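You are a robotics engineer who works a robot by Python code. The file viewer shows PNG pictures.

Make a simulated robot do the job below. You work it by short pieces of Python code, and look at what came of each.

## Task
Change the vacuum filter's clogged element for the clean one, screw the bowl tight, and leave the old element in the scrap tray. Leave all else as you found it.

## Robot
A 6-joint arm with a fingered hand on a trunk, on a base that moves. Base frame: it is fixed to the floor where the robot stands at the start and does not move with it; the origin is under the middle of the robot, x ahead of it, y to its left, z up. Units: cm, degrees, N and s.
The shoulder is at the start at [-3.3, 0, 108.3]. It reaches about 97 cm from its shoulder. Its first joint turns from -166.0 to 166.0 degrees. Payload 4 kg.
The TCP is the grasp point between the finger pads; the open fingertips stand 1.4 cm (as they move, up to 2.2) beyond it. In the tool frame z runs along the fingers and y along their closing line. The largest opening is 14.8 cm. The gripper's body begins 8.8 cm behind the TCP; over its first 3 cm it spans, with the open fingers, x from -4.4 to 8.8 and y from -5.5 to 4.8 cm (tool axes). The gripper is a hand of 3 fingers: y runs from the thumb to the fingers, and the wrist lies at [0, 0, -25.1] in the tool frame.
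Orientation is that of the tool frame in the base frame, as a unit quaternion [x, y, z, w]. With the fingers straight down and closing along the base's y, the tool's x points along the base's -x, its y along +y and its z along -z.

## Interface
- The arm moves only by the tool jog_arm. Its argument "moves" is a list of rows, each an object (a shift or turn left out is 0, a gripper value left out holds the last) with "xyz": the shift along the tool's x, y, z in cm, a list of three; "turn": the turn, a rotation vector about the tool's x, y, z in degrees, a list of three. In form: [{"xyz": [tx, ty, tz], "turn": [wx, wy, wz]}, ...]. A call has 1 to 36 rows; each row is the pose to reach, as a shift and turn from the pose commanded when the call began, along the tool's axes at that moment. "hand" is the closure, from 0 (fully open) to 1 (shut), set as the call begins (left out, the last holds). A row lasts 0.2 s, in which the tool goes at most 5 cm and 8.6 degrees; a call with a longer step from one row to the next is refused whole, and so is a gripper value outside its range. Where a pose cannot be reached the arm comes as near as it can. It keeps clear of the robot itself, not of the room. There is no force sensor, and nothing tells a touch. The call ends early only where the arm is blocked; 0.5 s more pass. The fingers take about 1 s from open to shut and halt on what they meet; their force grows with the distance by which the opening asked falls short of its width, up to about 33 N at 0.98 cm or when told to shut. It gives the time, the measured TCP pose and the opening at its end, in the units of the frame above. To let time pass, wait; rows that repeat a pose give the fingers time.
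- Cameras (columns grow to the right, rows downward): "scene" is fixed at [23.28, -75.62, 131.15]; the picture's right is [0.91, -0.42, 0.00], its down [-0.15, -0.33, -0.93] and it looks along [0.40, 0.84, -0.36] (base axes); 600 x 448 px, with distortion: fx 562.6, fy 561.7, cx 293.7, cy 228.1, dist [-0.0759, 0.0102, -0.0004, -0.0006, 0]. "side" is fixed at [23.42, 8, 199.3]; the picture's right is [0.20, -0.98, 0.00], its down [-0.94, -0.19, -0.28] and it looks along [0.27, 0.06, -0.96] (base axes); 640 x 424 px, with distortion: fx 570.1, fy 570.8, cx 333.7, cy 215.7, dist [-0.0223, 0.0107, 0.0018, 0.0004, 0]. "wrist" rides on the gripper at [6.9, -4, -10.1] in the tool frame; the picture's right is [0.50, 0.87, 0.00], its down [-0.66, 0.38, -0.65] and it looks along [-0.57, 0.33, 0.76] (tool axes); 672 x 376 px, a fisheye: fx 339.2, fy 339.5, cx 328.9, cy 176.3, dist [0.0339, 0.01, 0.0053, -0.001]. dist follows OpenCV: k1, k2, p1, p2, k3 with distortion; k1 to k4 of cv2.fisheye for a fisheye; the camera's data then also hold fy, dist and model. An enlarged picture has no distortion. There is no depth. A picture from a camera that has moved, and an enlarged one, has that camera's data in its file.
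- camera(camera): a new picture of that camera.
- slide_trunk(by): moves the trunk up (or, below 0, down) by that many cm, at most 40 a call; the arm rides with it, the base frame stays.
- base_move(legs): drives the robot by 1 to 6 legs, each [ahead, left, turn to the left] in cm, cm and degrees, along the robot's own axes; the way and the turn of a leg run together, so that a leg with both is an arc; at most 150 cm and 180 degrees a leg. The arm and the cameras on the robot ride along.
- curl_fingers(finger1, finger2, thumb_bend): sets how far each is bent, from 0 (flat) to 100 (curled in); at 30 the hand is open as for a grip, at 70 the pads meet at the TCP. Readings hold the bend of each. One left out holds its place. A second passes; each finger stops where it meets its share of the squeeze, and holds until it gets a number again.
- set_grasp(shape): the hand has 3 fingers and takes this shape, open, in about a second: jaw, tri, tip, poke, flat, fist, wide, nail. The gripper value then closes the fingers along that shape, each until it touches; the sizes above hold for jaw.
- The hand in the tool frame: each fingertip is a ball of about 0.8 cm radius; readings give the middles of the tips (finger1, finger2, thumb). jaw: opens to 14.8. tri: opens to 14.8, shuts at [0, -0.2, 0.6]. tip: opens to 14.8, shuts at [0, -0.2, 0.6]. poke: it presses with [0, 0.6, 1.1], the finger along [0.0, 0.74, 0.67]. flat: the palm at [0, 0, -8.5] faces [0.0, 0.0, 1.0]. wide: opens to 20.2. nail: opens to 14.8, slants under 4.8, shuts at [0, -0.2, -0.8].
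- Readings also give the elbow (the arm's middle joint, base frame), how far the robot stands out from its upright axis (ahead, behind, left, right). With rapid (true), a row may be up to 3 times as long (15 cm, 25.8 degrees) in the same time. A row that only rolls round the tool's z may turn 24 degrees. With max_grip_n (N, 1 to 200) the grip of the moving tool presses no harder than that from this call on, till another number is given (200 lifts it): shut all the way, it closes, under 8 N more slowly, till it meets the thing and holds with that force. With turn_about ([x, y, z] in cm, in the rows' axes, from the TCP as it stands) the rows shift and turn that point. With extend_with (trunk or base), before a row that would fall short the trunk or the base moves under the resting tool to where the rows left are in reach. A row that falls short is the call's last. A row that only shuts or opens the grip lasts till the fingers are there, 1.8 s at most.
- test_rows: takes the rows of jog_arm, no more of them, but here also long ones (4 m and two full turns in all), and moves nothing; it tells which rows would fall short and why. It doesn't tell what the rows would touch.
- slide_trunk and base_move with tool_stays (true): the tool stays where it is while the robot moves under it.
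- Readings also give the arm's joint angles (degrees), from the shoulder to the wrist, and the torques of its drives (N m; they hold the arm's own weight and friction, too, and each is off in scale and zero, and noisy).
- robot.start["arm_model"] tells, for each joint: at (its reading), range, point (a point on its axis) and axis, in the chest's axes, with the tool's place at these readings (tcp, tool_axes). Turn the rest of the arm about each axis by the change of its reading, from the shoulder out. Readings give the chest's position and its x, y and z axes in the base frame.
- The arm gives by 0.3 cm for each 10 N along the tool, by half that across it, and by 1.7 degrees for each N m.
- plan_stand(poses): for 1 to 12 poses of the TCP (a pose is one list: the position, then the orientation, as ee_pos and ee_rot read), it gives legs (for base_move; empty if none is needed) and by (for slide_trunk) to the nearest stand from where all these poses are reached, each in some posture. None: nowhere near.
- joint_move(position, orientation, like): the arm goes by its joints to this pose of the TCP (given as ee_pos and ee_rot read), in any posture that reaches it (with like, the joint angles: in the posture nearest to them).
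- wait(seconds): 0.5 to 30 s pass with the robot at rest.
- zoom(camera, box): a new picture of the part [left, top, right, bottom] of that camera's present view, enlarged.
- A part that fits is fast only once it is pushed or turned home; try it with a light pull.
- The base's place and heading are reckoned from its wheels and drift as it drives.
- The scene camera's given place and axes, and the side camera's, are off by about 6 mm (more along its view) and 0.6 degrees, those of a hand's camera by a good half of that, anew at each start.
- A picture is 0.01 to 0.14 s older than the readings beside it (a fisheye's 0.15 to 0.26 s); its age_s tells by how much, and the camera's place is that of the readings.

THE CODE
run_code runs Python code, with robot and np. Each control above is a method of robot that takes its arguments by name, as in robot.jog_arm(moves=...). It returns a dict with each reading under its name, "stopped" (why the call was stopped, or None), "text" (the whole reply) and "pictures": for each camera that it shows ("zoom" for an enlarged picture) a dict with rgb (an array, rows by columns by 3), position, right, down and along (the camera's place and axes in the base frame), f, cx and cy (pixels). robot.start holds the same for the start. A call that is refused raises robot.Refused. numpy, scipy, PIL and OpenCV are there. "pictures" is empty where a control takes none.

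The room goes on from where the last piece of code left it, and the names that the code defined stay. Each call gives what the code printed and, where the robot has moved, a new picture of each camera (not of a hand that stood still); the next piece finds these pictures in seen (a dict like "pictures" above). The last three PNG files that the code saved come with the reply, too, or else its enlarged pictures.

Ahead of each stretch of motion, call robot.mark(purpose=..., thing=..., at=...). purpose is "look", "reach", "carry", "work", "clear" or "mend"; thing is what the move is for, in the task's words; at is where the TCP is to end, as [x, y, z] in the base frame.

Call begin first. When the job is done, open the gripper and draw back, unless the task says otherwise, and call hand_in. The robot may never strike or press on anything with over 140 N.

Request:
begin()

```text
The code runs in /workdir/runs/start0.
clock: 0.0
ee_pos: [26.18, -31.3, 112.72]
ee_rot: [0.0, 1.0, 0.0, 0.001]
grip_width: 14.77
shape: jaw
bend: [30.0, 30.0, 30.0]
fingertips: [[7.11, 4.12, 0.68], [-7.1, 4.14, 0.63], [0.02, -8.28, 0.58]]
joint angles: [52.2, 1.9, 0.0, 99.8, 7.8, 72.5, -144.1]
joint torques: [0.22, -12.27, 0.28, -6.43, -0.01, 0.05, -0.1]
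elbow: [5.8, -3.82, 144.51]
trunk travel left (down, up): [-23.5, 8.2]
robot x, y, heading: [0.09, -0.12, -0.1]
stands out: [34.5, 29.9, 34.7, 40.4]
chest position: [-6.37, -0.02, 108.77]
chest axes: [[0.9865, 0.0, -0.1635], [0.0, 1.0, 0.0], [0.1635, 0.0, 0.9865]]
at 0 s; pictures: scene, wrist, side
```

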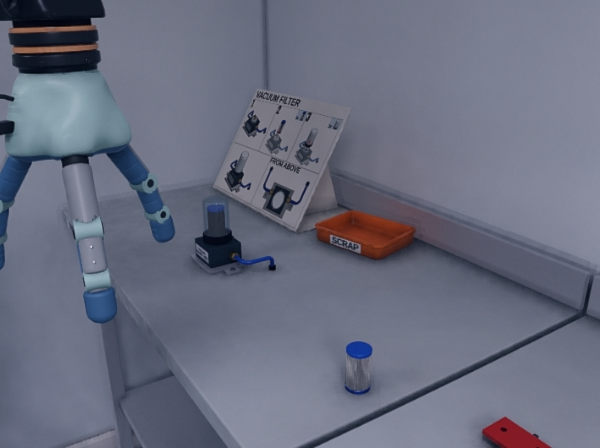

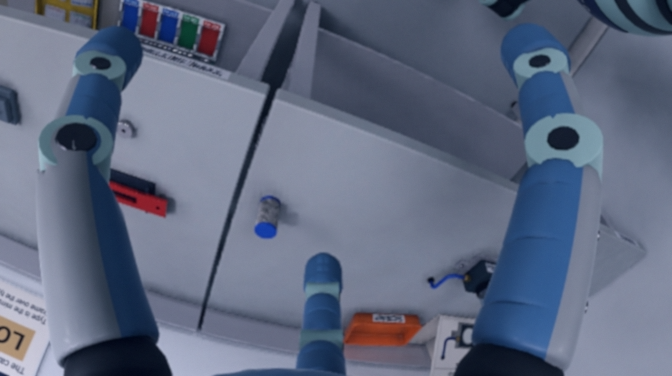

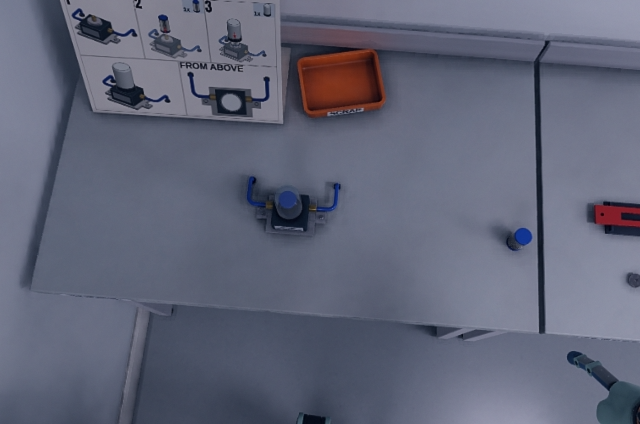

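```python
from PIL import Image
import pprint
print(robot.start.keys())
print(robot.start['arm_model'])
def sv(p,name):
    Image.fromarray(p['rgb']).save(name)
z1=robot.zoom(camera='scene',box=[205,80,365,240])
print(z1.keys(), z1['pictures'].keys())
p=z1['pictures']['zoom']; print({k:v for k,v in p.items() if k!='rgb'}, p['rgb'].shape)
sv(p,'a.png')
z2=robot.zoom(camera='scene',box=[180,190,290,290]); sv(z2['pictures']['zoom'],'b.png')
z3=robot.zoom(camera='side',box=[60,0,300,135]); sv(z3['pictures']['zoom'],'c.png')
for c,p in robot.start['pictures'].items(): print(c,{k:v for k,v in p.items() if k!='rgb'})
```

```text
dict_keys(['stopped', 'text', 'clock', 'ee_pos', 'ee_rot', 'grip_width', 'shape', 'bend', 'fingertips', 'joint angles', 'joint torques', 'elbow', 'trunk travel left (down, up)', 'robot x, y, heading', 'stands out', 'chest position', 'chest axes', 'pictures', 'arm_model'])
{'at': [52.16, 1.95, 0.0, 99.85, 7.78, 72.54, -144.14], 'range': [[-164.0, 164.0], [-84.0, 118.0], [0.0, 0.0], [2.0, 147.0], [-164.0, 164.0], [-115.0, 115.0], [-172.0, 172.0]], 'point': [[3.0, 0.0, -16.75], [3.0, 0.0, 0.0], [3.23, -0.3, 11.23], [6.11, -4.01, 37.29], [13.23, -13.17, 38.75], [27.34, -31.34, 33.94], [28.49, -31.34, 27.04]], 'axis': [[0.0, 0.0, -1.0], [0.7897, 0.6134, 0.0], [0.0, 0.0, 0.0], [0.7897, 0.6134, 0.0], [0.6005, -0.7731, -0.2044], [0.7994, 0.586, 0.1325], [0.1636, -0.0002, -0.9865]], 'slides': [False, False, False, False, False, False, False], 'tcp': [31.44, -31.34, 9.21], 'tool_axes': [[-0.9865, -0.0002, -0.1636], [-0.0001, 1.0, -0.0002], [0.1636, -0.0002, -0.9865]]}
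dict_keys(['stopped', 'text', '2.77 times; it has an f, cx and cy of its own', 'pictures']) dict_keys(['zoom'])
{'position': array([ 23.28, -75.62, 131.15]), 'right': array([ 0.9053, -0.4247,  0.    ]), 'down': array([-0.1544, -0.3291, -0.9316]), 'along': array([ 0.3957,  0.8434, -0.3635]), 'f': 1558.7, 'cx': 324.1, 'cy': 413.6, 'age_s': 0.095} (447, 600, 3)
scene {'position': array([ 23.28, -75.62, 131.15]), 'right': array([ 0.9053, -0.4247,  0.    ]), 'down': array([-0.1544, -0.3291, -0.9316]), 'along': array([ 0.3957,  0.8434, -0.3635]), 'f': 562.6, 'cx': 293.7, 'cy': 228.1, 'fy': 561.7, 'dist': array([-0.0759,  0.0102, -0.0004, -0.0006,  0.    ]), 'model': 'radial', 'age_s': 0.095}
wrist {'position': array([ 19.38, -35.36, 122.75]), 'right': array([-0.5002,  0.8658, -0.0009]), 'down': array([0.6553, 0.3794, 0.6531]), 'along': array([ 0.566 ,  0.3262, -0.7572]), 'f': 339.2, 'cx': 328.9, 'cy': 176.3, 'fy': 339.5, 'dist': array([ 0.0339,  0.01  ,  0.0053, -0.001 ]), 'model': 'fisheye', 'age_s': 0.24}
side {'position': array([ 23.42,   8.  , 199.3 ]), 'right': array([ 0.202 , -0.9794,  0.    ]), 'down': array([-0.9411, -0.1941, -0.277 ]), 'along': array([ 0.2712,  0.056 , -0.9609]), 'f': 570.1, 'cx': 333.7, 'cy': 215.7, 'fy': 570.8, 'dist': array([-0.0223,  0.0107,  0.0018,  0.0004,  0.    ]), 'model': 'radial', 'age_s': 0.113}
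at 0 s; pictures: a.png, b.png, c.png
```

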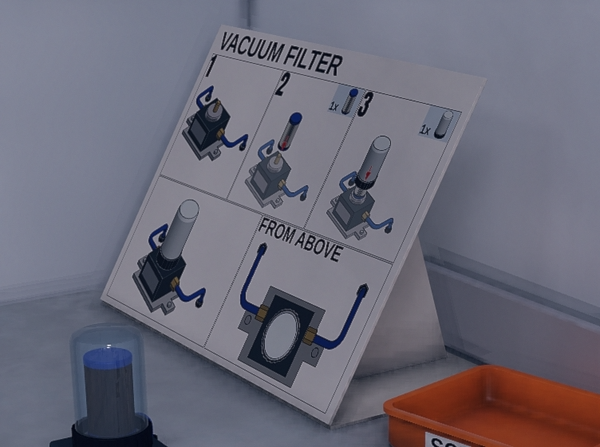

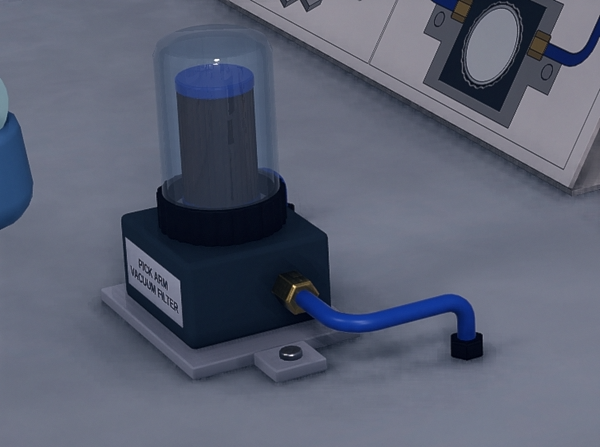

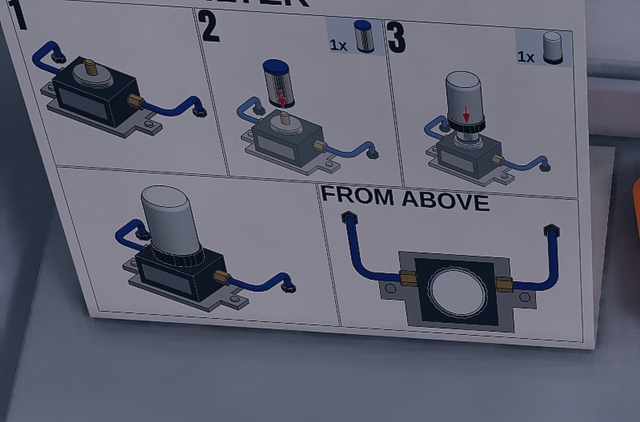

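```python
Z={}
def zoom(cam,box,name,gain=1.6):
    p=robot.zoom(camera=cam,box=box)['pictures']['zoom']; Z[name]=p
    Image.fromarray(np.clip(p['rgb']*gain,0,255).astype('uint8')).save(name+'.png'); return p
zoom('side',[235,165,350,245],'sf')
zoom('side',[470,205,570,272],'se')
zoom('scene',[310,330,410,405],'ce')
Z['cf']=z2['pictures']['zoom']
for k,p in Z.items(): print(k,p['f'],p['cx'],p['cy'],p['rgb'].shape)
```

```text
sf 3008.8 537.6 267.9 (422, 640, 3)
se 3588.4 -855.5 68.5 (422, 640, 3)
ce 3270.6 -89.7 -595.3 (447, 600, 3)
cf 2500.5 561.8 169.9 (447, 600, 3)
at 0 s; pictures: sf.png, se.png, ce.png
```

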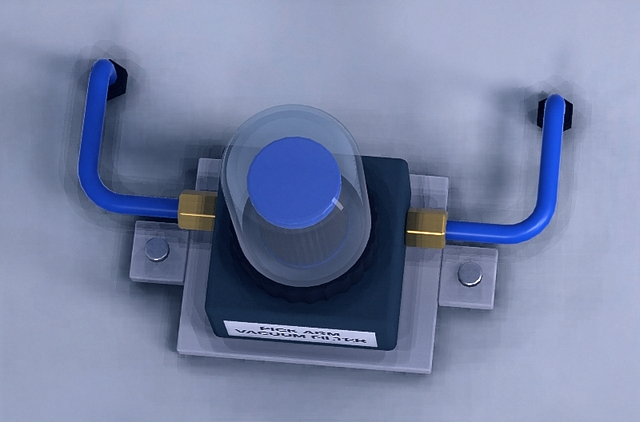

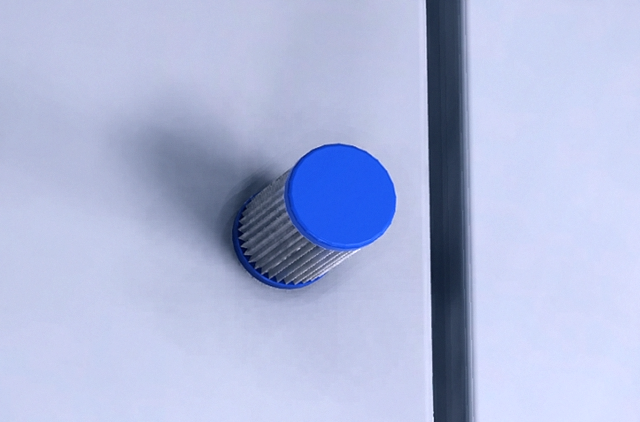

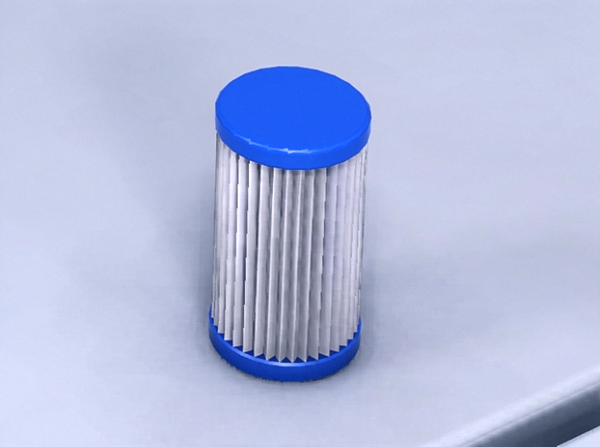

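```python
zoom('side',[65,0,165,66],'k1')
zoom('side',[140,0,280,70],'k2')
zoom('side',[280,35,400,125],'st')
```

```text
at 0 s; pictures: k1.png, k2.png, st.png
```

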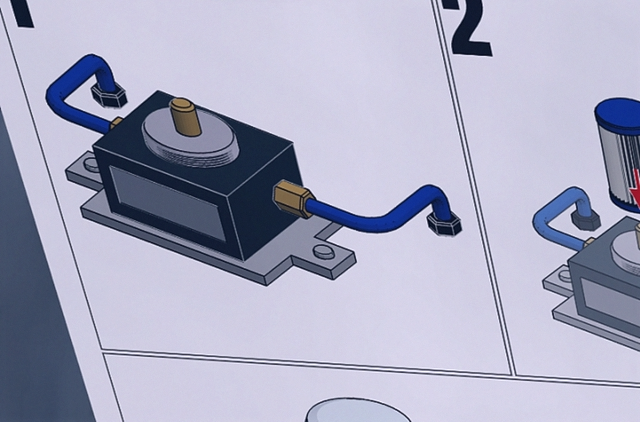

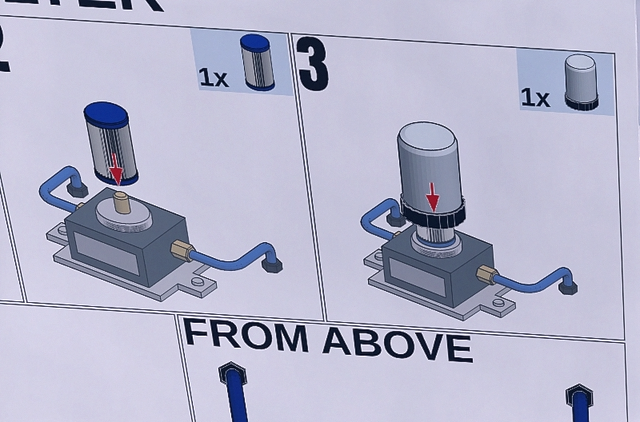

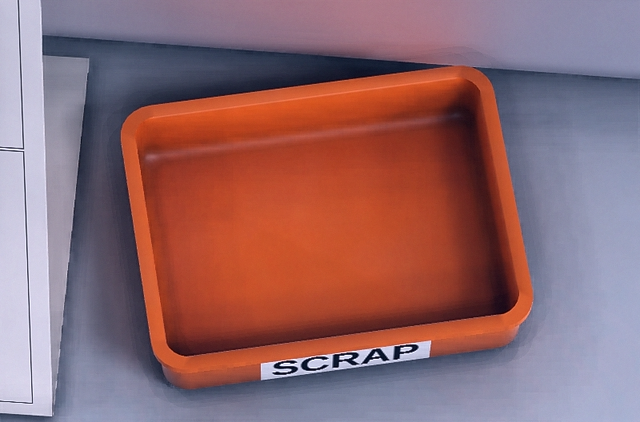

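```python
import cv2
from scipy.spatial.transform import Rotation as Rot
def ray(p,u,v):
    if 'dist' in p and p.get('model') is not None:
        K=np.array([[p['f'],0,p['cx']],[0,p.get('fy',p['f']),p['cy']],[0,0,1.]])
        pt=np.array([[[u,v]]],float)
        if p['model']=='fisheye': x,y=cv2.fisheye.undistortPoints(pt,K,np.array(p['dist'],float))[0,0]
        else: x,y=cv2.undistortPoints(pt,K,np.array(p['dist'],float))[0,0]
    else:
        x=(u-p['cx'])/p['f']; y=(v-p['cy'])/p['f']
    d=p['right']*x+p['down']*y+p['along']
    return np.array(p['position'],float),d/np.linalg.norm(d)
def proj(p,P):
    P=np.atleast_2d(np.array(P,float)); q=(P-p['position'])@np.array([p['right'],p['down'],p['along']]).T
    if 'dist' in p and p.get('model') is not None:
        K=np.array([[p['f'],0,p['cx']],[0,p.get('fy',p['f']),p['cy']],[0,0,1.]])
        if p['model']=='fisheye': return cv2.fisheye.projectPoints(q[:,None,:],np.zeros(3),np.zeros(3),K,np.array(p['dist'],float))[0][:,0]
        return cv2.projectPoints(q,np.zeros(3),np.zeros(3),K,np.array(p['dist'],float))[0][:,0]
    return np.c_[q[:,0]/q[:,2]*p['f']+p['cx'],q[:,1]/q[:,2]*p['f']+p['cy']]
def tri(*obs):
    A=np.zeros((3,3));b=np.zeros(3);R=[]
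    for p,u,v in obs:
        o,d=ray(p,u,v);M=np.eye(3)-np.outer(d,d);A+=M;b+=M@o;R.append((o,M))
    X=np.linalg.solve(A,b)
    return X.round(2),[round(float(np.linalg.norm(M@(X-o))),2) for o,M in R]
def onz(p,u,v,z):
    o,d=ray(p,u,v);return (o+d*(z-o[2])/d[2]).round(2)
print('old cap',tri((Z['sf'],294,181),(Z['cf'],215,77)))
print('new cap',tri((Z['se'],343,195),(Z['ce'],293,108)))
print('new base',tri((Z['se'],284,238),(Z['ce'],285,340)))
print('screw',tri((Z['sf'],470,272),(Z['cf'],291,351)))
print('hose nut',tri((Z['sf'],555,113),(Z['cf'],467,340)))
print('plate corner',tri((Z['sf'],432,369),(Z['cf'],193,370)))
print('plate corner l',tri((Z['sf'],177,350),(Z['cf'],102,289)))
print('bowl top',tri((Z['sf'],294,172),(Z['cf'],212,38)))
W=robot.start['pictures']['wrist'];S=robot.start['pictures']['scene'];D=robot.start['pictures']['side']
print('new cap 3',tri((Z['se'],343,195),(Z['ce'],293,108),(W,265.5,230)))
zoom('wrist',[225,180,315,250],'we')
zoom('scene',[305,195,425,275],'ct')
zoom('scene',[180,195,260,280],'cf2',2.2)
```

```text
old cap (array([53.62, 23.4 , 95.62]), [0.47, 0.47])
new cap (array([ 57.52, -23.14,  90.25]), [0.22, 0.22])
new base (array([ 57.61, -23.18,  84.02]), [0.24, 0.24])
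screw (array([54.52, 17.33, 84.94]), [0.47, 0.47])
hose nut (array([61.82, 15.38, 84.82]), [0.39, 0.39])
plate corner (array([50.38, 17.99, 84.61]), [0.51, 0.51])
plate corner l (array([49.14, 27.97, 84.57]), [0.49, 0.49])
bowl top (array([53.46, 23.2 , 97.47]), [0.41, 0.41])
new cap 3 (array([ 57.54, -23.59,  90.25]), [0.41, 0.47, 0.67])
at 0 s; pictures: we.png, ct.png, cf2.png
```

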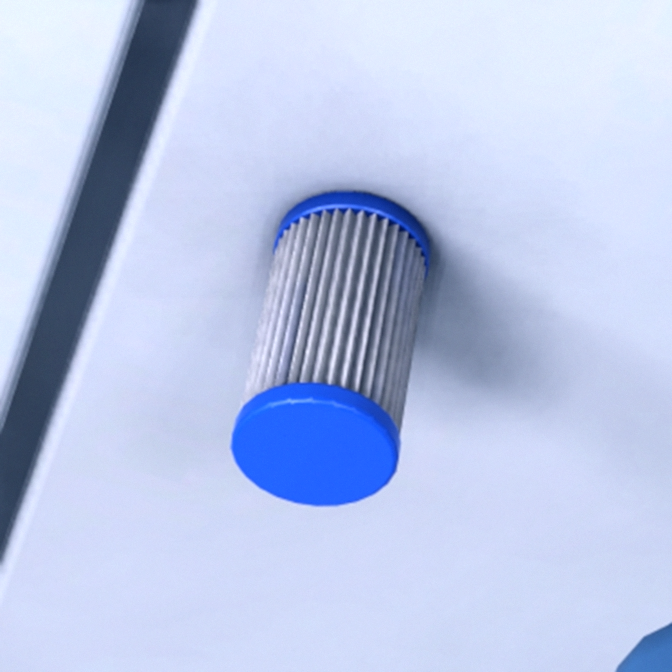

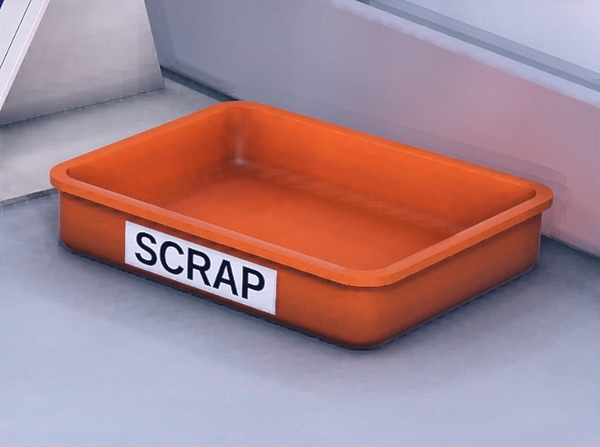

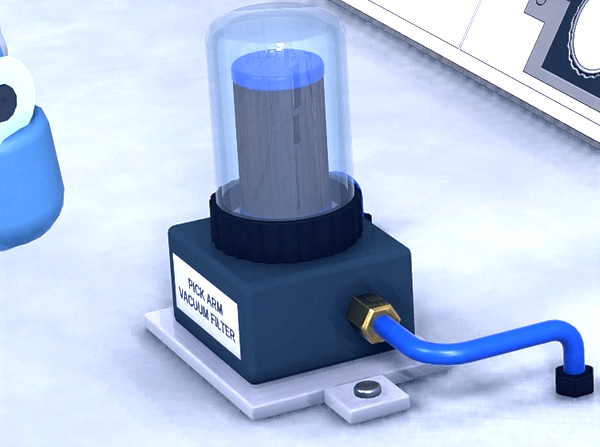

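```python
zoom('scene',[0,130,200,330],'h1',1.8)
zoom('side',[550,335,640,424],'h2',2.0)
R0=Rot.from_quat(robot.start['ee_rot']);P0=np.array(robot.start['ee_pos'])
tips0=P0+R0.apply(np.array(robot.start['fingertips']))
print(tips0)
print(proj(Z['h1'],tips0),proj(Z['h2'],tips0),proj(W,tips0),sep='\n')
im=cv2.resize(np.clip(W['rgb']*1.5,0,255).astype('uint8'),None,fx=2,fy=2,interpolation=cv2.INTER_CUBIC)
def sphere_pts(p,c,r,n=48):
    d=c-p['position'];L=np.linalg.norm(d);d=d/L
    a=np.cross(d,[0.3,0.2,1]);a/=np.linalg.norm(a);b=np.cross(d,a)
    t=np.linspace(0,2*np.pi,n);rr=r*np.sqrt(1-(r/L)**2)
    return c-d*r*r/L+rr*(np.outer(np.cos(t),a)+np.outer(np.sin(t),b))
for c in tips0:
    for u,v in proj(W,sphere_pts(W,c,0.8)): cv2.circle(im,(int(round(2*u+.5)),int(round(2*v+.5))),1,(255,0,0),-1)
Image.fromarray(im).save('w0.png')
```

```text
[[ 19.07137422 -27.18       112.02578137]
 [ 33.2812458  -27.16       112.10420125]
 [ 26.16116004 -39.58       112.13996116]]
[[ 47.06833367 285.90122679]
 [422.01798883 224.74121401]
 [290.11764169 391.20056264]]
[[200.5982703  606.74893305]
 [241.32256525 127.62157215]
 [631.81065822 449.43010954]]
[[528.67440882  63.09046665]
 [331.67434494 270.22441203]
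 [132.17179907  61.9323585 ]]
at 0 s; pictures: h1.png, h2.png, w0.png
```

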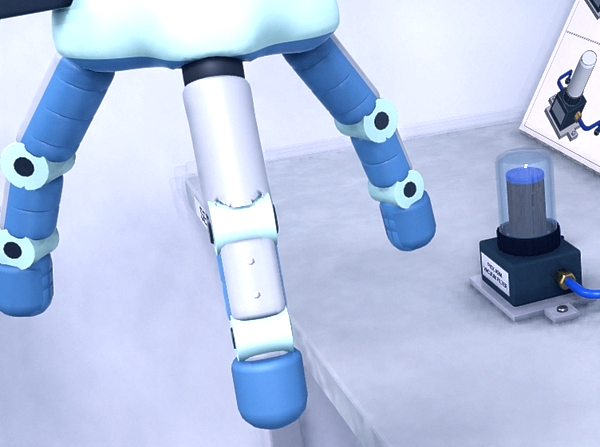

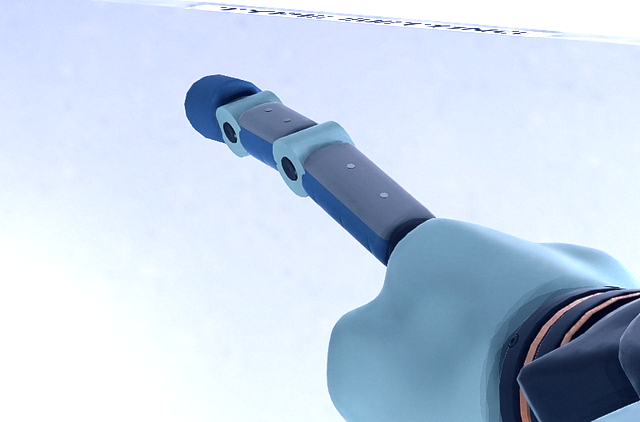

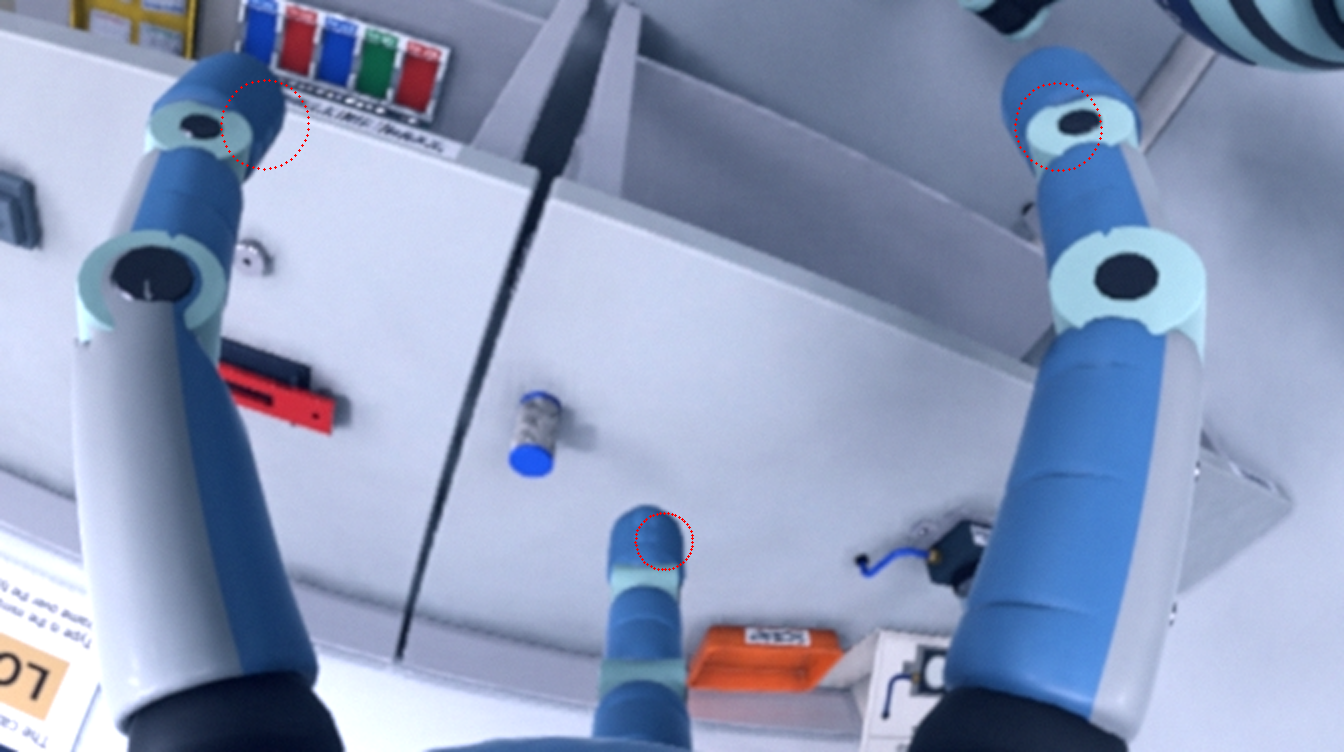

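```python
from scipy.optimize import least_squares
AM=robot.start['arm_model']
RD=Rot.from_quat([0,1,0,0])
def Rpsi(psi): return RD*Rot.from_rotvec([0,0,np.radians(psi)])
def fk(q,st):
    p=np.array(AM['tcp'],float);R=np.array(AM['tool_axes'],float).T
    for i in range(6,-1,-1):
        a=np.array(AM['axis'][i],float)
        if np.linalg.norm(a)<.5: continue
        r=Rot.from_rotvec(a/np.linalg.norm(a)*np.radians(q[i]-AM['at'][i])).as_matrix();c=np.array(AM['point'][i])
        p=c+r@(p-c);R=r@R
    C=np.array(st['chest axes']).T
    return np.array(st['chest position'])+C@p,Rot.from_matrix(C@R)
def ik(P,psi,q0,st):
    def f(q):
        p,R=fk(q,st);return np.r_[p-P,30*(R.inv()*Rpsi(psi)).as_rotvec(),q[2]]
    return least_squares(f,q0).x.round(1)
st=robot.start
print(fk(AM['at'],st)[0])
for P,psi,j in [((53.6,23.3,94.5),235,160),((53.6,23.3,94.5),-85,-160),((53.6,23.3,106),0,-75),((57.5,-23.2,88.5),0,-120),((78,11,89),0,-90)]:
    print(P,psi,ik(np.array(P),psi,[-20,30,0,70,0,70,j],st))
# commanded pose, tracked
CMD={'p':P0.copy(),'psi':0.0,'R':Rpsi(0)}
LOG=[]
def mkrows(path):
    rows=[];Ri=CMD['R'].inv()
    for p,psi in path:
        rows.append({'xyz':[round(float(x),4) for x in Ri.apply(np.array(p)-CMD['p'])],'turn':[0,0,round(float(psi-CMD['psi']),3)]})
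    return rows
def line(p1,psi1,n,p0=None,psi0=None,ease=False):
    p0=CMD['p'] if p0 is None else np.array(p0,float);psi0=CMD['psi'] if psi0 is None else psi0
    s=np.arange(1,n+1)/n
    if ease: s=0.5*s+0.5*(0.5-0.5*np.cos(np.pi*s))
    return [(p0+(np.array(p1,float)-p0)*t,psi0+(psi1-psi0)*t) for t in s]
def show(r):
    R=Rot.from_quat(r['ee_rot']);e=(CMD['R'].inv()*R).as_rotvec(degrees=True)
    print('t',r['clock'],'stop',r['stopped'],'pos',r['ee_pos'],'cmd',CMD['p'].round(2),round(CMD['psi'],1),'roterr',e.round(2),'w',r['grip_width'],'bend',r['bend'])
    print('   tips',r['fingertips'],'q',r['joint angles'],'tq',r['joint torques'])
def go(path,**kw):
    global last
    r=robot.jog_arm(moves=mkrows(path),**kw);last=r;LOG.append(r)
    if r['stopped'] is None:
        CMD['p']=np.array(path[-1][0],float);CMD['psi']=float(path[-1][1]);CMD['R']=Rpsi(CMD['psi'])
    else: print(r['text'])
    show(r);return r
pth=line((53.6,23.3,103),120,2)+line((53.6,23.3,101),235,2,(53.6,23.3,103),120)+line((53.6,23.3,94.5),235,1,(53.6,23.3,101),235)+line((53.6,23.3,94.5),-85,4,(53.6,23.3,94.5),235)
print(robot.test_rows(moves=mkrows(pth))['text'])
print(tri((Z['st'],122,112),(Z['ct'],226,100)),tri((Z['st'],487,68),(Z['ct'],553,192)),tri((Z['st'],531,316),(Z['ct'],367,280)),tri((Z['st'],160,366),(Z['ct'],52,172)))
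```

```text
[ 26.151395 -31.36     112.715225]
(53.6, 23.3, 94.5) 235 [-23.2  36.3   0.   72.4  -4.2  62.7 169.8]
(53.6, 23.3, 94.5) -85 [ -23.2   36.3    0.    72.4   -4.2   62.7 -150.2]
(53.6, 23.3, 106) 0 [-23.9  31.4  -0.   61.9  -3.9  78.2 -65.6]
(57.5, -23.2, 88.5) 0 [  21.4   46.4   -0.    62.9    3.9   61.9 -112.9]
(78, 11, 89) 0 [ -7.9  70.9  -0.   12.1  -1.3  78.4 -82.2]
every row is in reach
fingertips at the last pose, as now bent (base frame): [[48.9, 16.5, 93.9], [50.2, 30.7, 93.9], [61.8, 22.5, 93.9]]
(array([87.91, 29.77, 87.94]), [0.67, 0.67]) (array([93.92, 13.26, 88.08]), [0.4, 0.4]) (array([81.69,  8.88, 87.91]), [0.36, 0.36]) (array([75.97, 25.09, 87.71]), [0.24, 0.24])
at 0 s; pictures: scene, wrist, side
```

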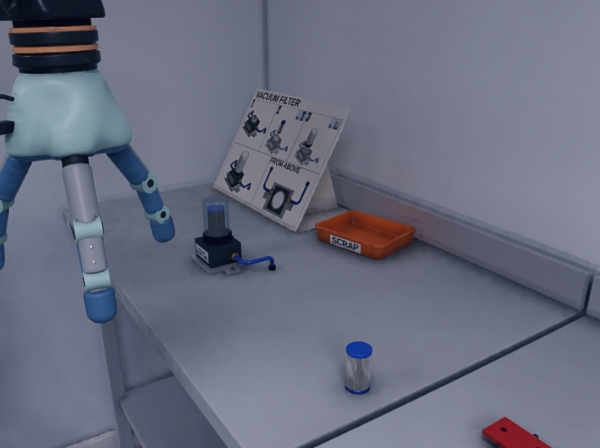

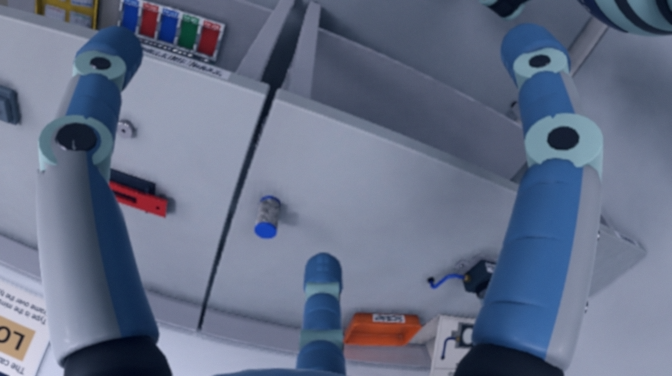

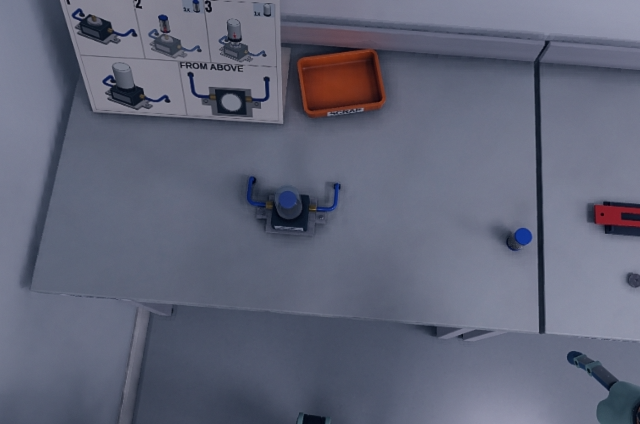

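```python
def pose(p,psi=0): return list(map(float,p))+list(map(float,Rpsi(psi).as_quat()))
for ps in ([pose((84.5,18.5,89.5)),pose((84.5,18.5,96)),pose((53.6,23.3,94.5)),pose((53.6,23.3,107)),pose((57.5,-23.2,88.5))],
           [pose((82,17,89.5)),pose((82,17,95))],[pose((81,16,89.5))],[pose((80,16,89.5))]):
    print(robot.plan_stand(poses=ps)['text'])
for P in [(84.5,18.5,89.5),(82,17,89.5),(81,16,94),(80,15,89.5)]:
    print(P,robot.test_rows(moves=mkrows([(P,0)]))['text'])
# table edge
print([onz(D,u,v,84) for u,v in [(31,290),(300,313),(538,333)]])
print([onz(D,u,v,84) for u,v in [(93,112),(283,124)]])
```

```text
legs: [[22.5, 15.0, 0.0]]
by: 0.0
legs: [[22.5, 15.0, 0.0]]
by: 0.0
legs: [[22.5, 15.0, 0.0]]
by: 0.0
legs: [[22.5, 15.0, 0.0]]
by: 0.0
(84.5, 18.5, 89.5) would fall short: row 1 (row 1: the arm is stretched; short by 23.0 cm and 0.0 degrees; no clear posture reaches the last pose from here; it does with the base 30.0 cm ahead and 0.0 to the left; with extend_with the robot looks for a place from which the rows are in reach)
fingertips at the last pose, as now bent (base frame): [[77.4, 22.6, 88.9], [91.6, 22.6, 88.9], [84.5, 10.3, 88.9]]
(82, 17, 89.5) would fall short: row 1 (row 1: the arm is stretched; short by 19.5 cm and 0.0 degrees; no clear posture reaches the last pose from here; it does with the base 30.0 cm ahead and 0.0 to the left; with extend_with the robot looks for a place from which the rows are in reach)
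fingertips at the last pose, as now bent (base frame): [[74.9, 21.1, 88.9], [89.1, 21.1, 88.9], [82.0, 8.8, 88.9]]
(81, 16, 94) would fall short: row 1 (row 1: the arm is stretched; short by 18.8 cm and 0.0 degrees; no clear posture reaches the last pose from here; it does with the base 20.0 cm ahead and 0.0 to the left; with extend_with the robot looks for a place from which the rows are in reach)
fingertips at the last pose, as now bent (base frame): [[73.9, 20.1, 93.4], [88.1, 20.1, 93.4], [81.0, 7.8, 93.4]]
(80, 15, 89.5) would fall short: row 1 (row 1: the arm is stretched; short by 16.7 cm and 0.0 degrees; no clear posture reaches the last pose from here; it does with the base 20.0 cm ahead and 0.0 to the left; with extend_with the robot looks for a place from which the rows are in reach)
fingertips at the last pose, as now bent (base frame): [[72.9, 19.1, 88.9], [87.1, 19.1, 88.9], [80.0, 6.8, 88.9]]
[array([28.12, 72.05, 84.  ]), array([34.73, 17.25, 84.  ]), array([ 40.43, -30.03,  84.  ])]
[array([68.73, 72.26, 84.  ]), array([74.34, 29.95, 84.  ])]
at 0 s; pictures: scene, wrist, side
```

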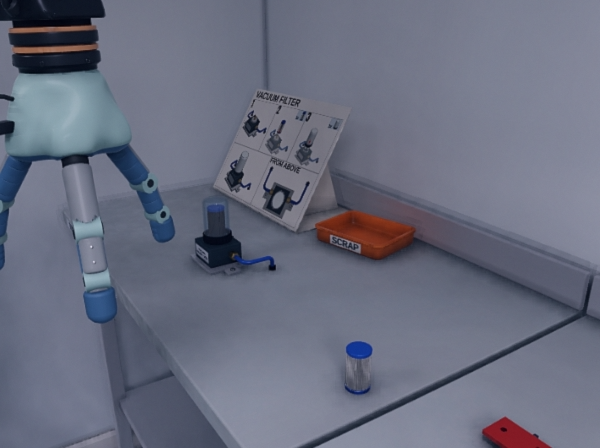

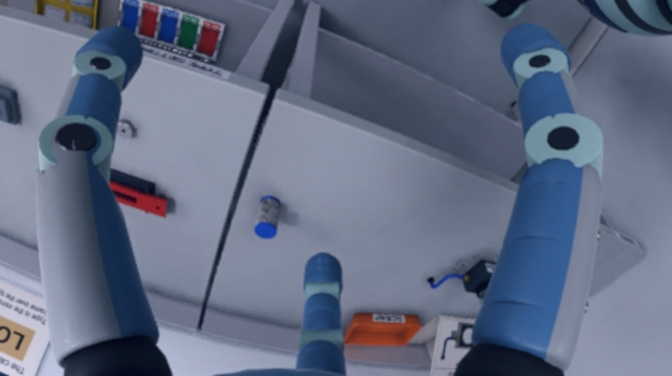

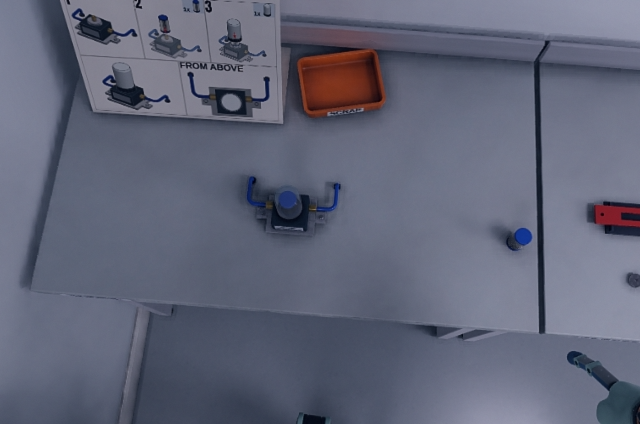

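```python
def Rt(psi,tilt=0,az=12):
    # tool z leans outward (towards azimuth az) by tilt
    ax=np.array([np.sin(np.radians(az)),-np.cos(np.radians(az)),0])
    return Rot.from_rotvec(ax*np.radians(tilt))*Rpsi(psi)
def rowsR(path):
    Ri=CMD['R'].inv()
    return [{'xyz':[round(float(x),4) for x in Ri.apply(np.array(p)-CMD['p'])],'turn':[round(float(x),3) for x in (Ri*R).as_rotvec(degrees=True)]} for p,R in path]
print(Rt(0,45).apply([0,0,1]))
for P in [(82.5,17,89.5),(81,17,89.5),(81,17,93)]:
  for t in (25,35,40,45,50,55):
    print(P,t,robot.test_rows(moves=rowsR([((55,10,105),Rt(0,0)),(P,Rt(0,t))]))['text'].split('\n')[0][:260])
print(onz(D,315,415,10),onz(D,315,415,25))
zoom('side',[120,290,560,424],'under',2.0)
zoom('wrist',[430,0,672,136],'base',2.0)
```

```text
[ 0.6916548   0.14701577 -0.70710678]
(82.5, 17, 89.5) 25 would fall short: row 2 (row 2: the arm is stretched; short by 8.9 cm and 7.0 degrees; no clear posture reaches the last pose from here; it does with the base 10.0 cm ahead and 0.0 to the left; with extend_with the robot looks for a place from which the rows a
(82.5, 17, 89.5) 35 would fall short: row 2 (row 2: the arm is stretched; short by 1.4 cm and 1.0 degrees; the last pose is in reach with the trunk moved by 5.0 cm; with extend_with the robot looks for a place from which the rows are in reach)
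(82.5, 17, 89.5) 40 every row is in reach
(82.5, 17, 89.5) 45 every row is in reach
(82.5, 17, 89.5) 50 every row is in reach
(82.5, 17, 89.5) 55 every row is in reach
(81, 17, 89.5) 25 would fall short: row 2 (row 2: the arm is stretched; short by 6.2 cm and 5.0 degrees; no clear posture reaches the last pose from here; it does with the base 10.0 cm ahead and 0.0 to the left; it does with the tool turned by [1.0, -30.0, -3.0] degrees about t
(81, 17, 89.5) 35 every row is in reach
(81, 17, 89.5) 40 every row is in reach
(81, 17, 89.5) 45 every row is in reach
(81, 17, 89.5) 50 every row is in reach
(81, 17, 89.5) 55 every row is in reach
(81, 17, 93) 25 would fall short: row 2 (row 2: the arm is stretched; short by 6.8 cm and 6.0 degrees; no clear posture reaches the last pose from here; it does with the base 10.0 cm ahead and 0.0 to the left; it does with the tool turned by [1.0, -30.0, -3.0] degrees about t
(81, 17, 93) 35 every row is in reach
(81, 17, 93) 40 every row is in reach
(81, 17, 93) 45 every row is in reach
(81, 17, 93) 50 every row is in reach
(81, 17, 93) 55 every row is in reach
[11.92 11.65 10.  ] [12.83 11.36 25.  ]
at 0 s; pictures: scene, wrist, side, under.png, base.png
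```

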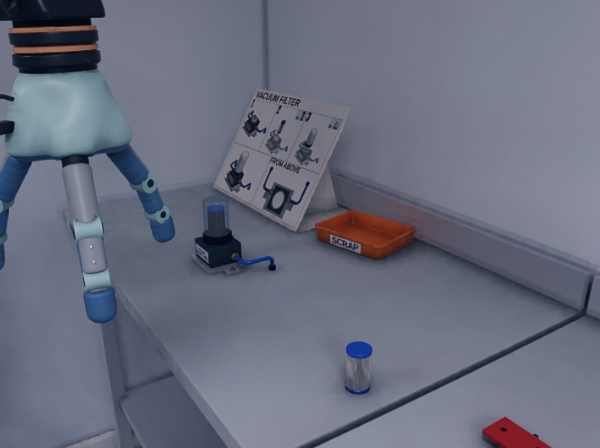

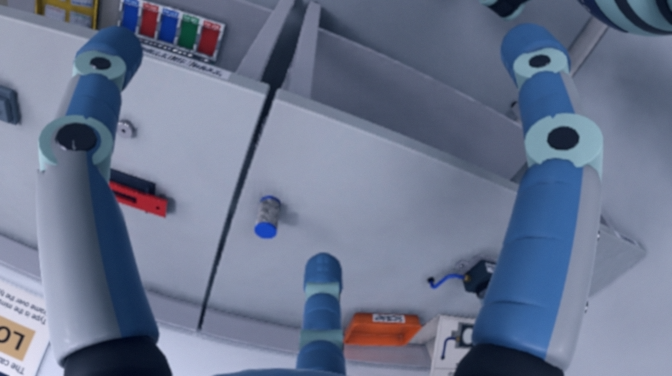

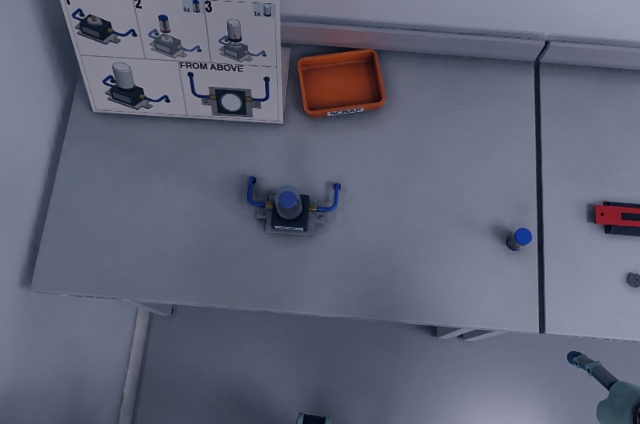

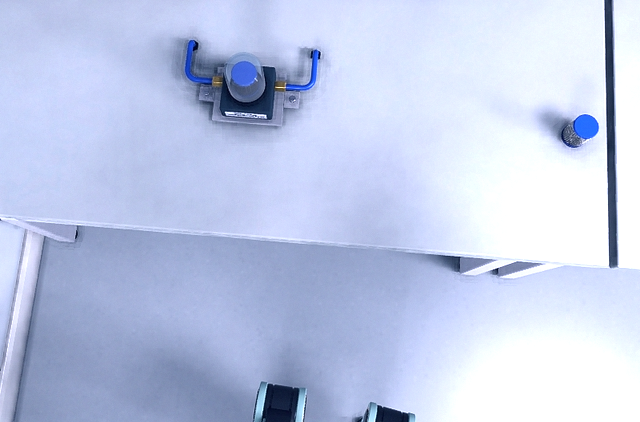

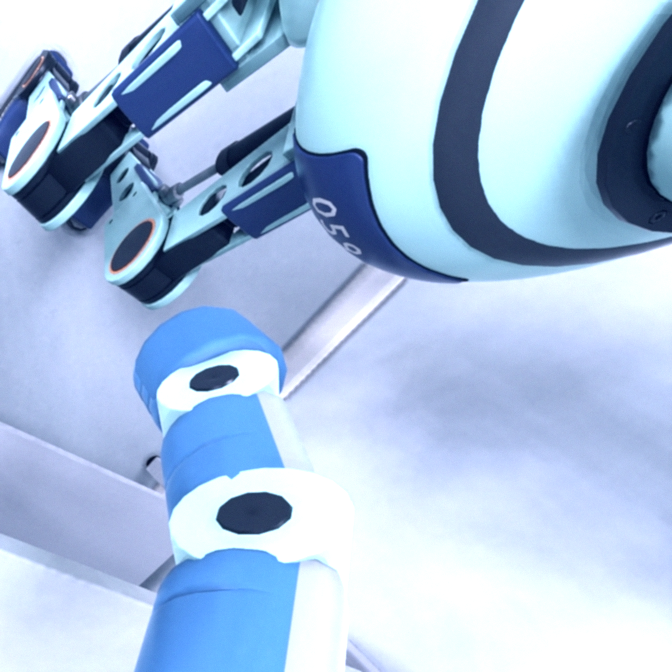

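```python
robot.mark(purpose='reach',thing='bowl',at=[53.6,23.3,94.5])
n=17;pth=[]
for (p,_),k in zip(line((53.6,23.3,106),0,n,ease=True),range(1,n+1)): pth.append((p,140*k/n))
r=go(pth)
V={'0':(robot.start,W)}
def snap(name):
    p=robot.camera(camera='wrist')['pictures']['wrist'];V[name]=(last,p);return p
def big(p,name,k=2,gain=1.5):
    im=cv2.resize(np.clip(p['rgb']*gain,0,255).astype('uint8'),None,fx=k,fy=k,interpolation=cv2.INTER_CUBIC);Image.fromarray(im).save(name+'.png');return im
p=snap('1');big(p,'w1')
print(r['chest position'],r['chest axes'],r['stands out'])
```

```text
t 3.9 stop None pos [53.53, 23.4, 106.01] cmd [ 53.6  23.3 106. ] 140.0 roterr [-0.25  0.03  0.12] w 14.77 bend [30.0, 30.0, 30.0]
   tips [[7.11, 4.12, 0.68], [-7.1, 4.14, 0.63], [0.02, -8.28, 0.58]] q [-24.1, 31.3, 0.0, 62.0, -4.2, 78.1, 74.8] tq [-1.44, -21.12, 0.74, -6.44, -0.01, -0.02, -0.14]
[-6.38, -0.02, 108.77] [[0.9866, 0.0, -0.1634], [0.0, 1.0, 0.0], [0.1634, 0.0, 0.9866]] [62.7, 29.9, 34.7, 26.0]
at 4 s; pictures: scene, wrist, side, w1.png
```

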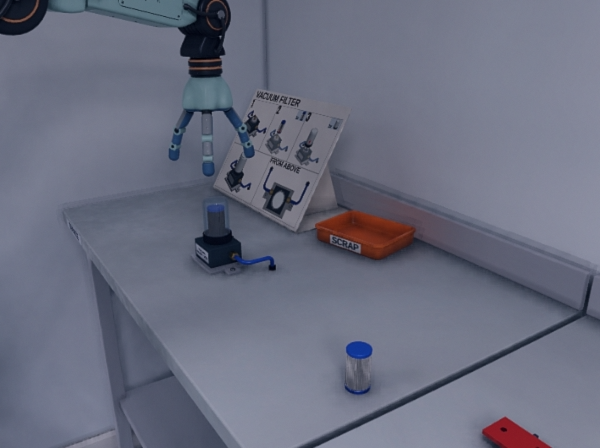

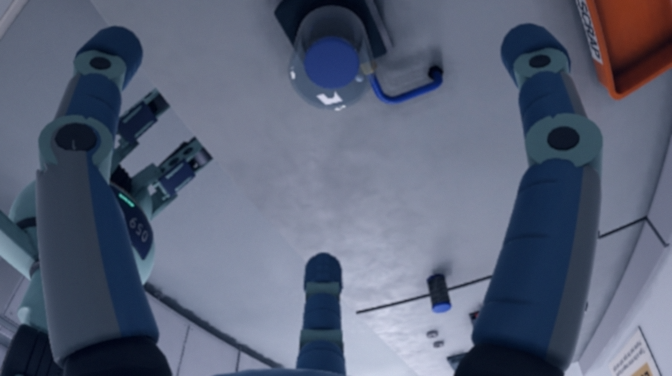

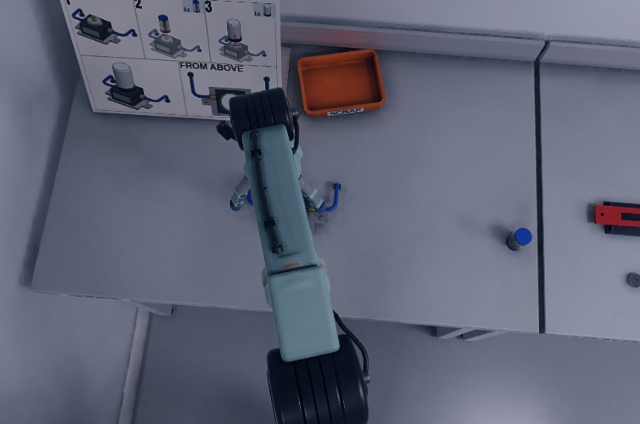

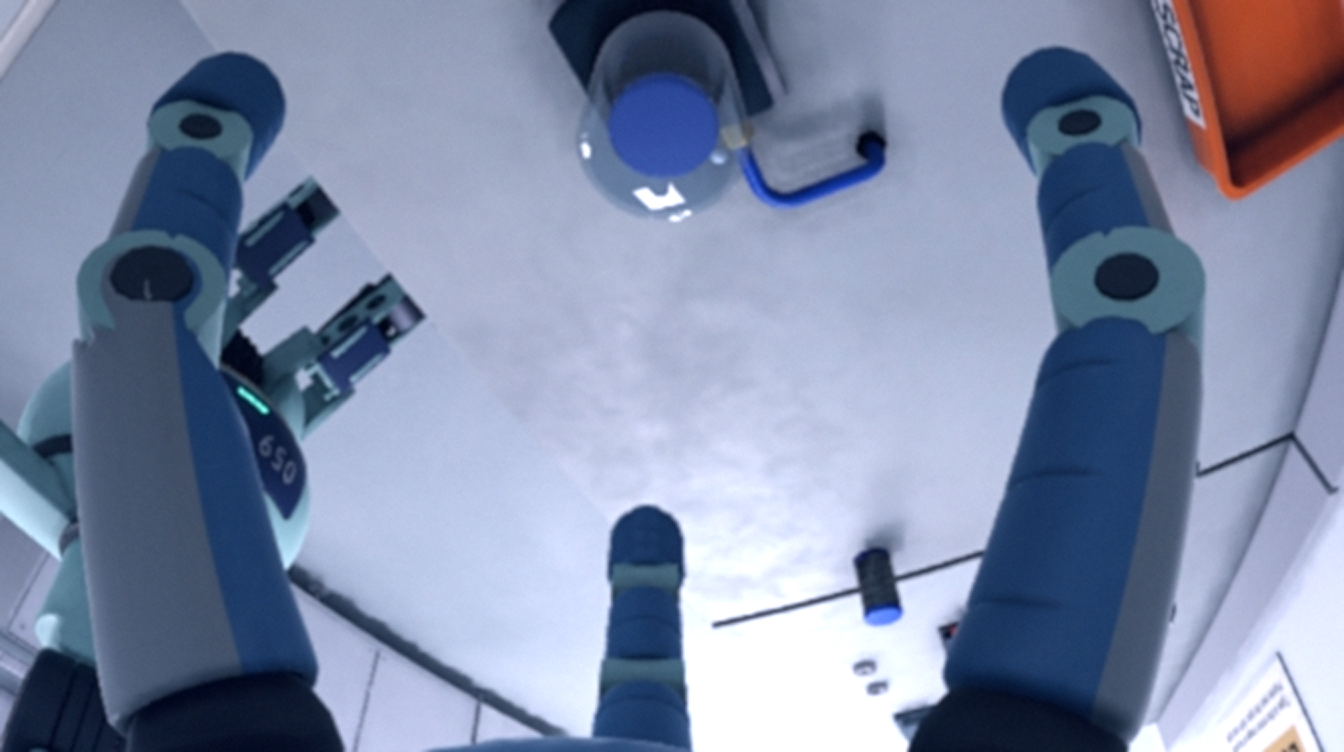

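```python
zoom('wrist',[265,0,455,120],'w1f',1.8)
zoom('wrist',[405,258,475,328],'w1e',1.3)
zoom('scene',[130,90,290,280],'s1',1.8)
```

```text
at 4 s; pictures: w1f.png, w1e.png, s1.png
```

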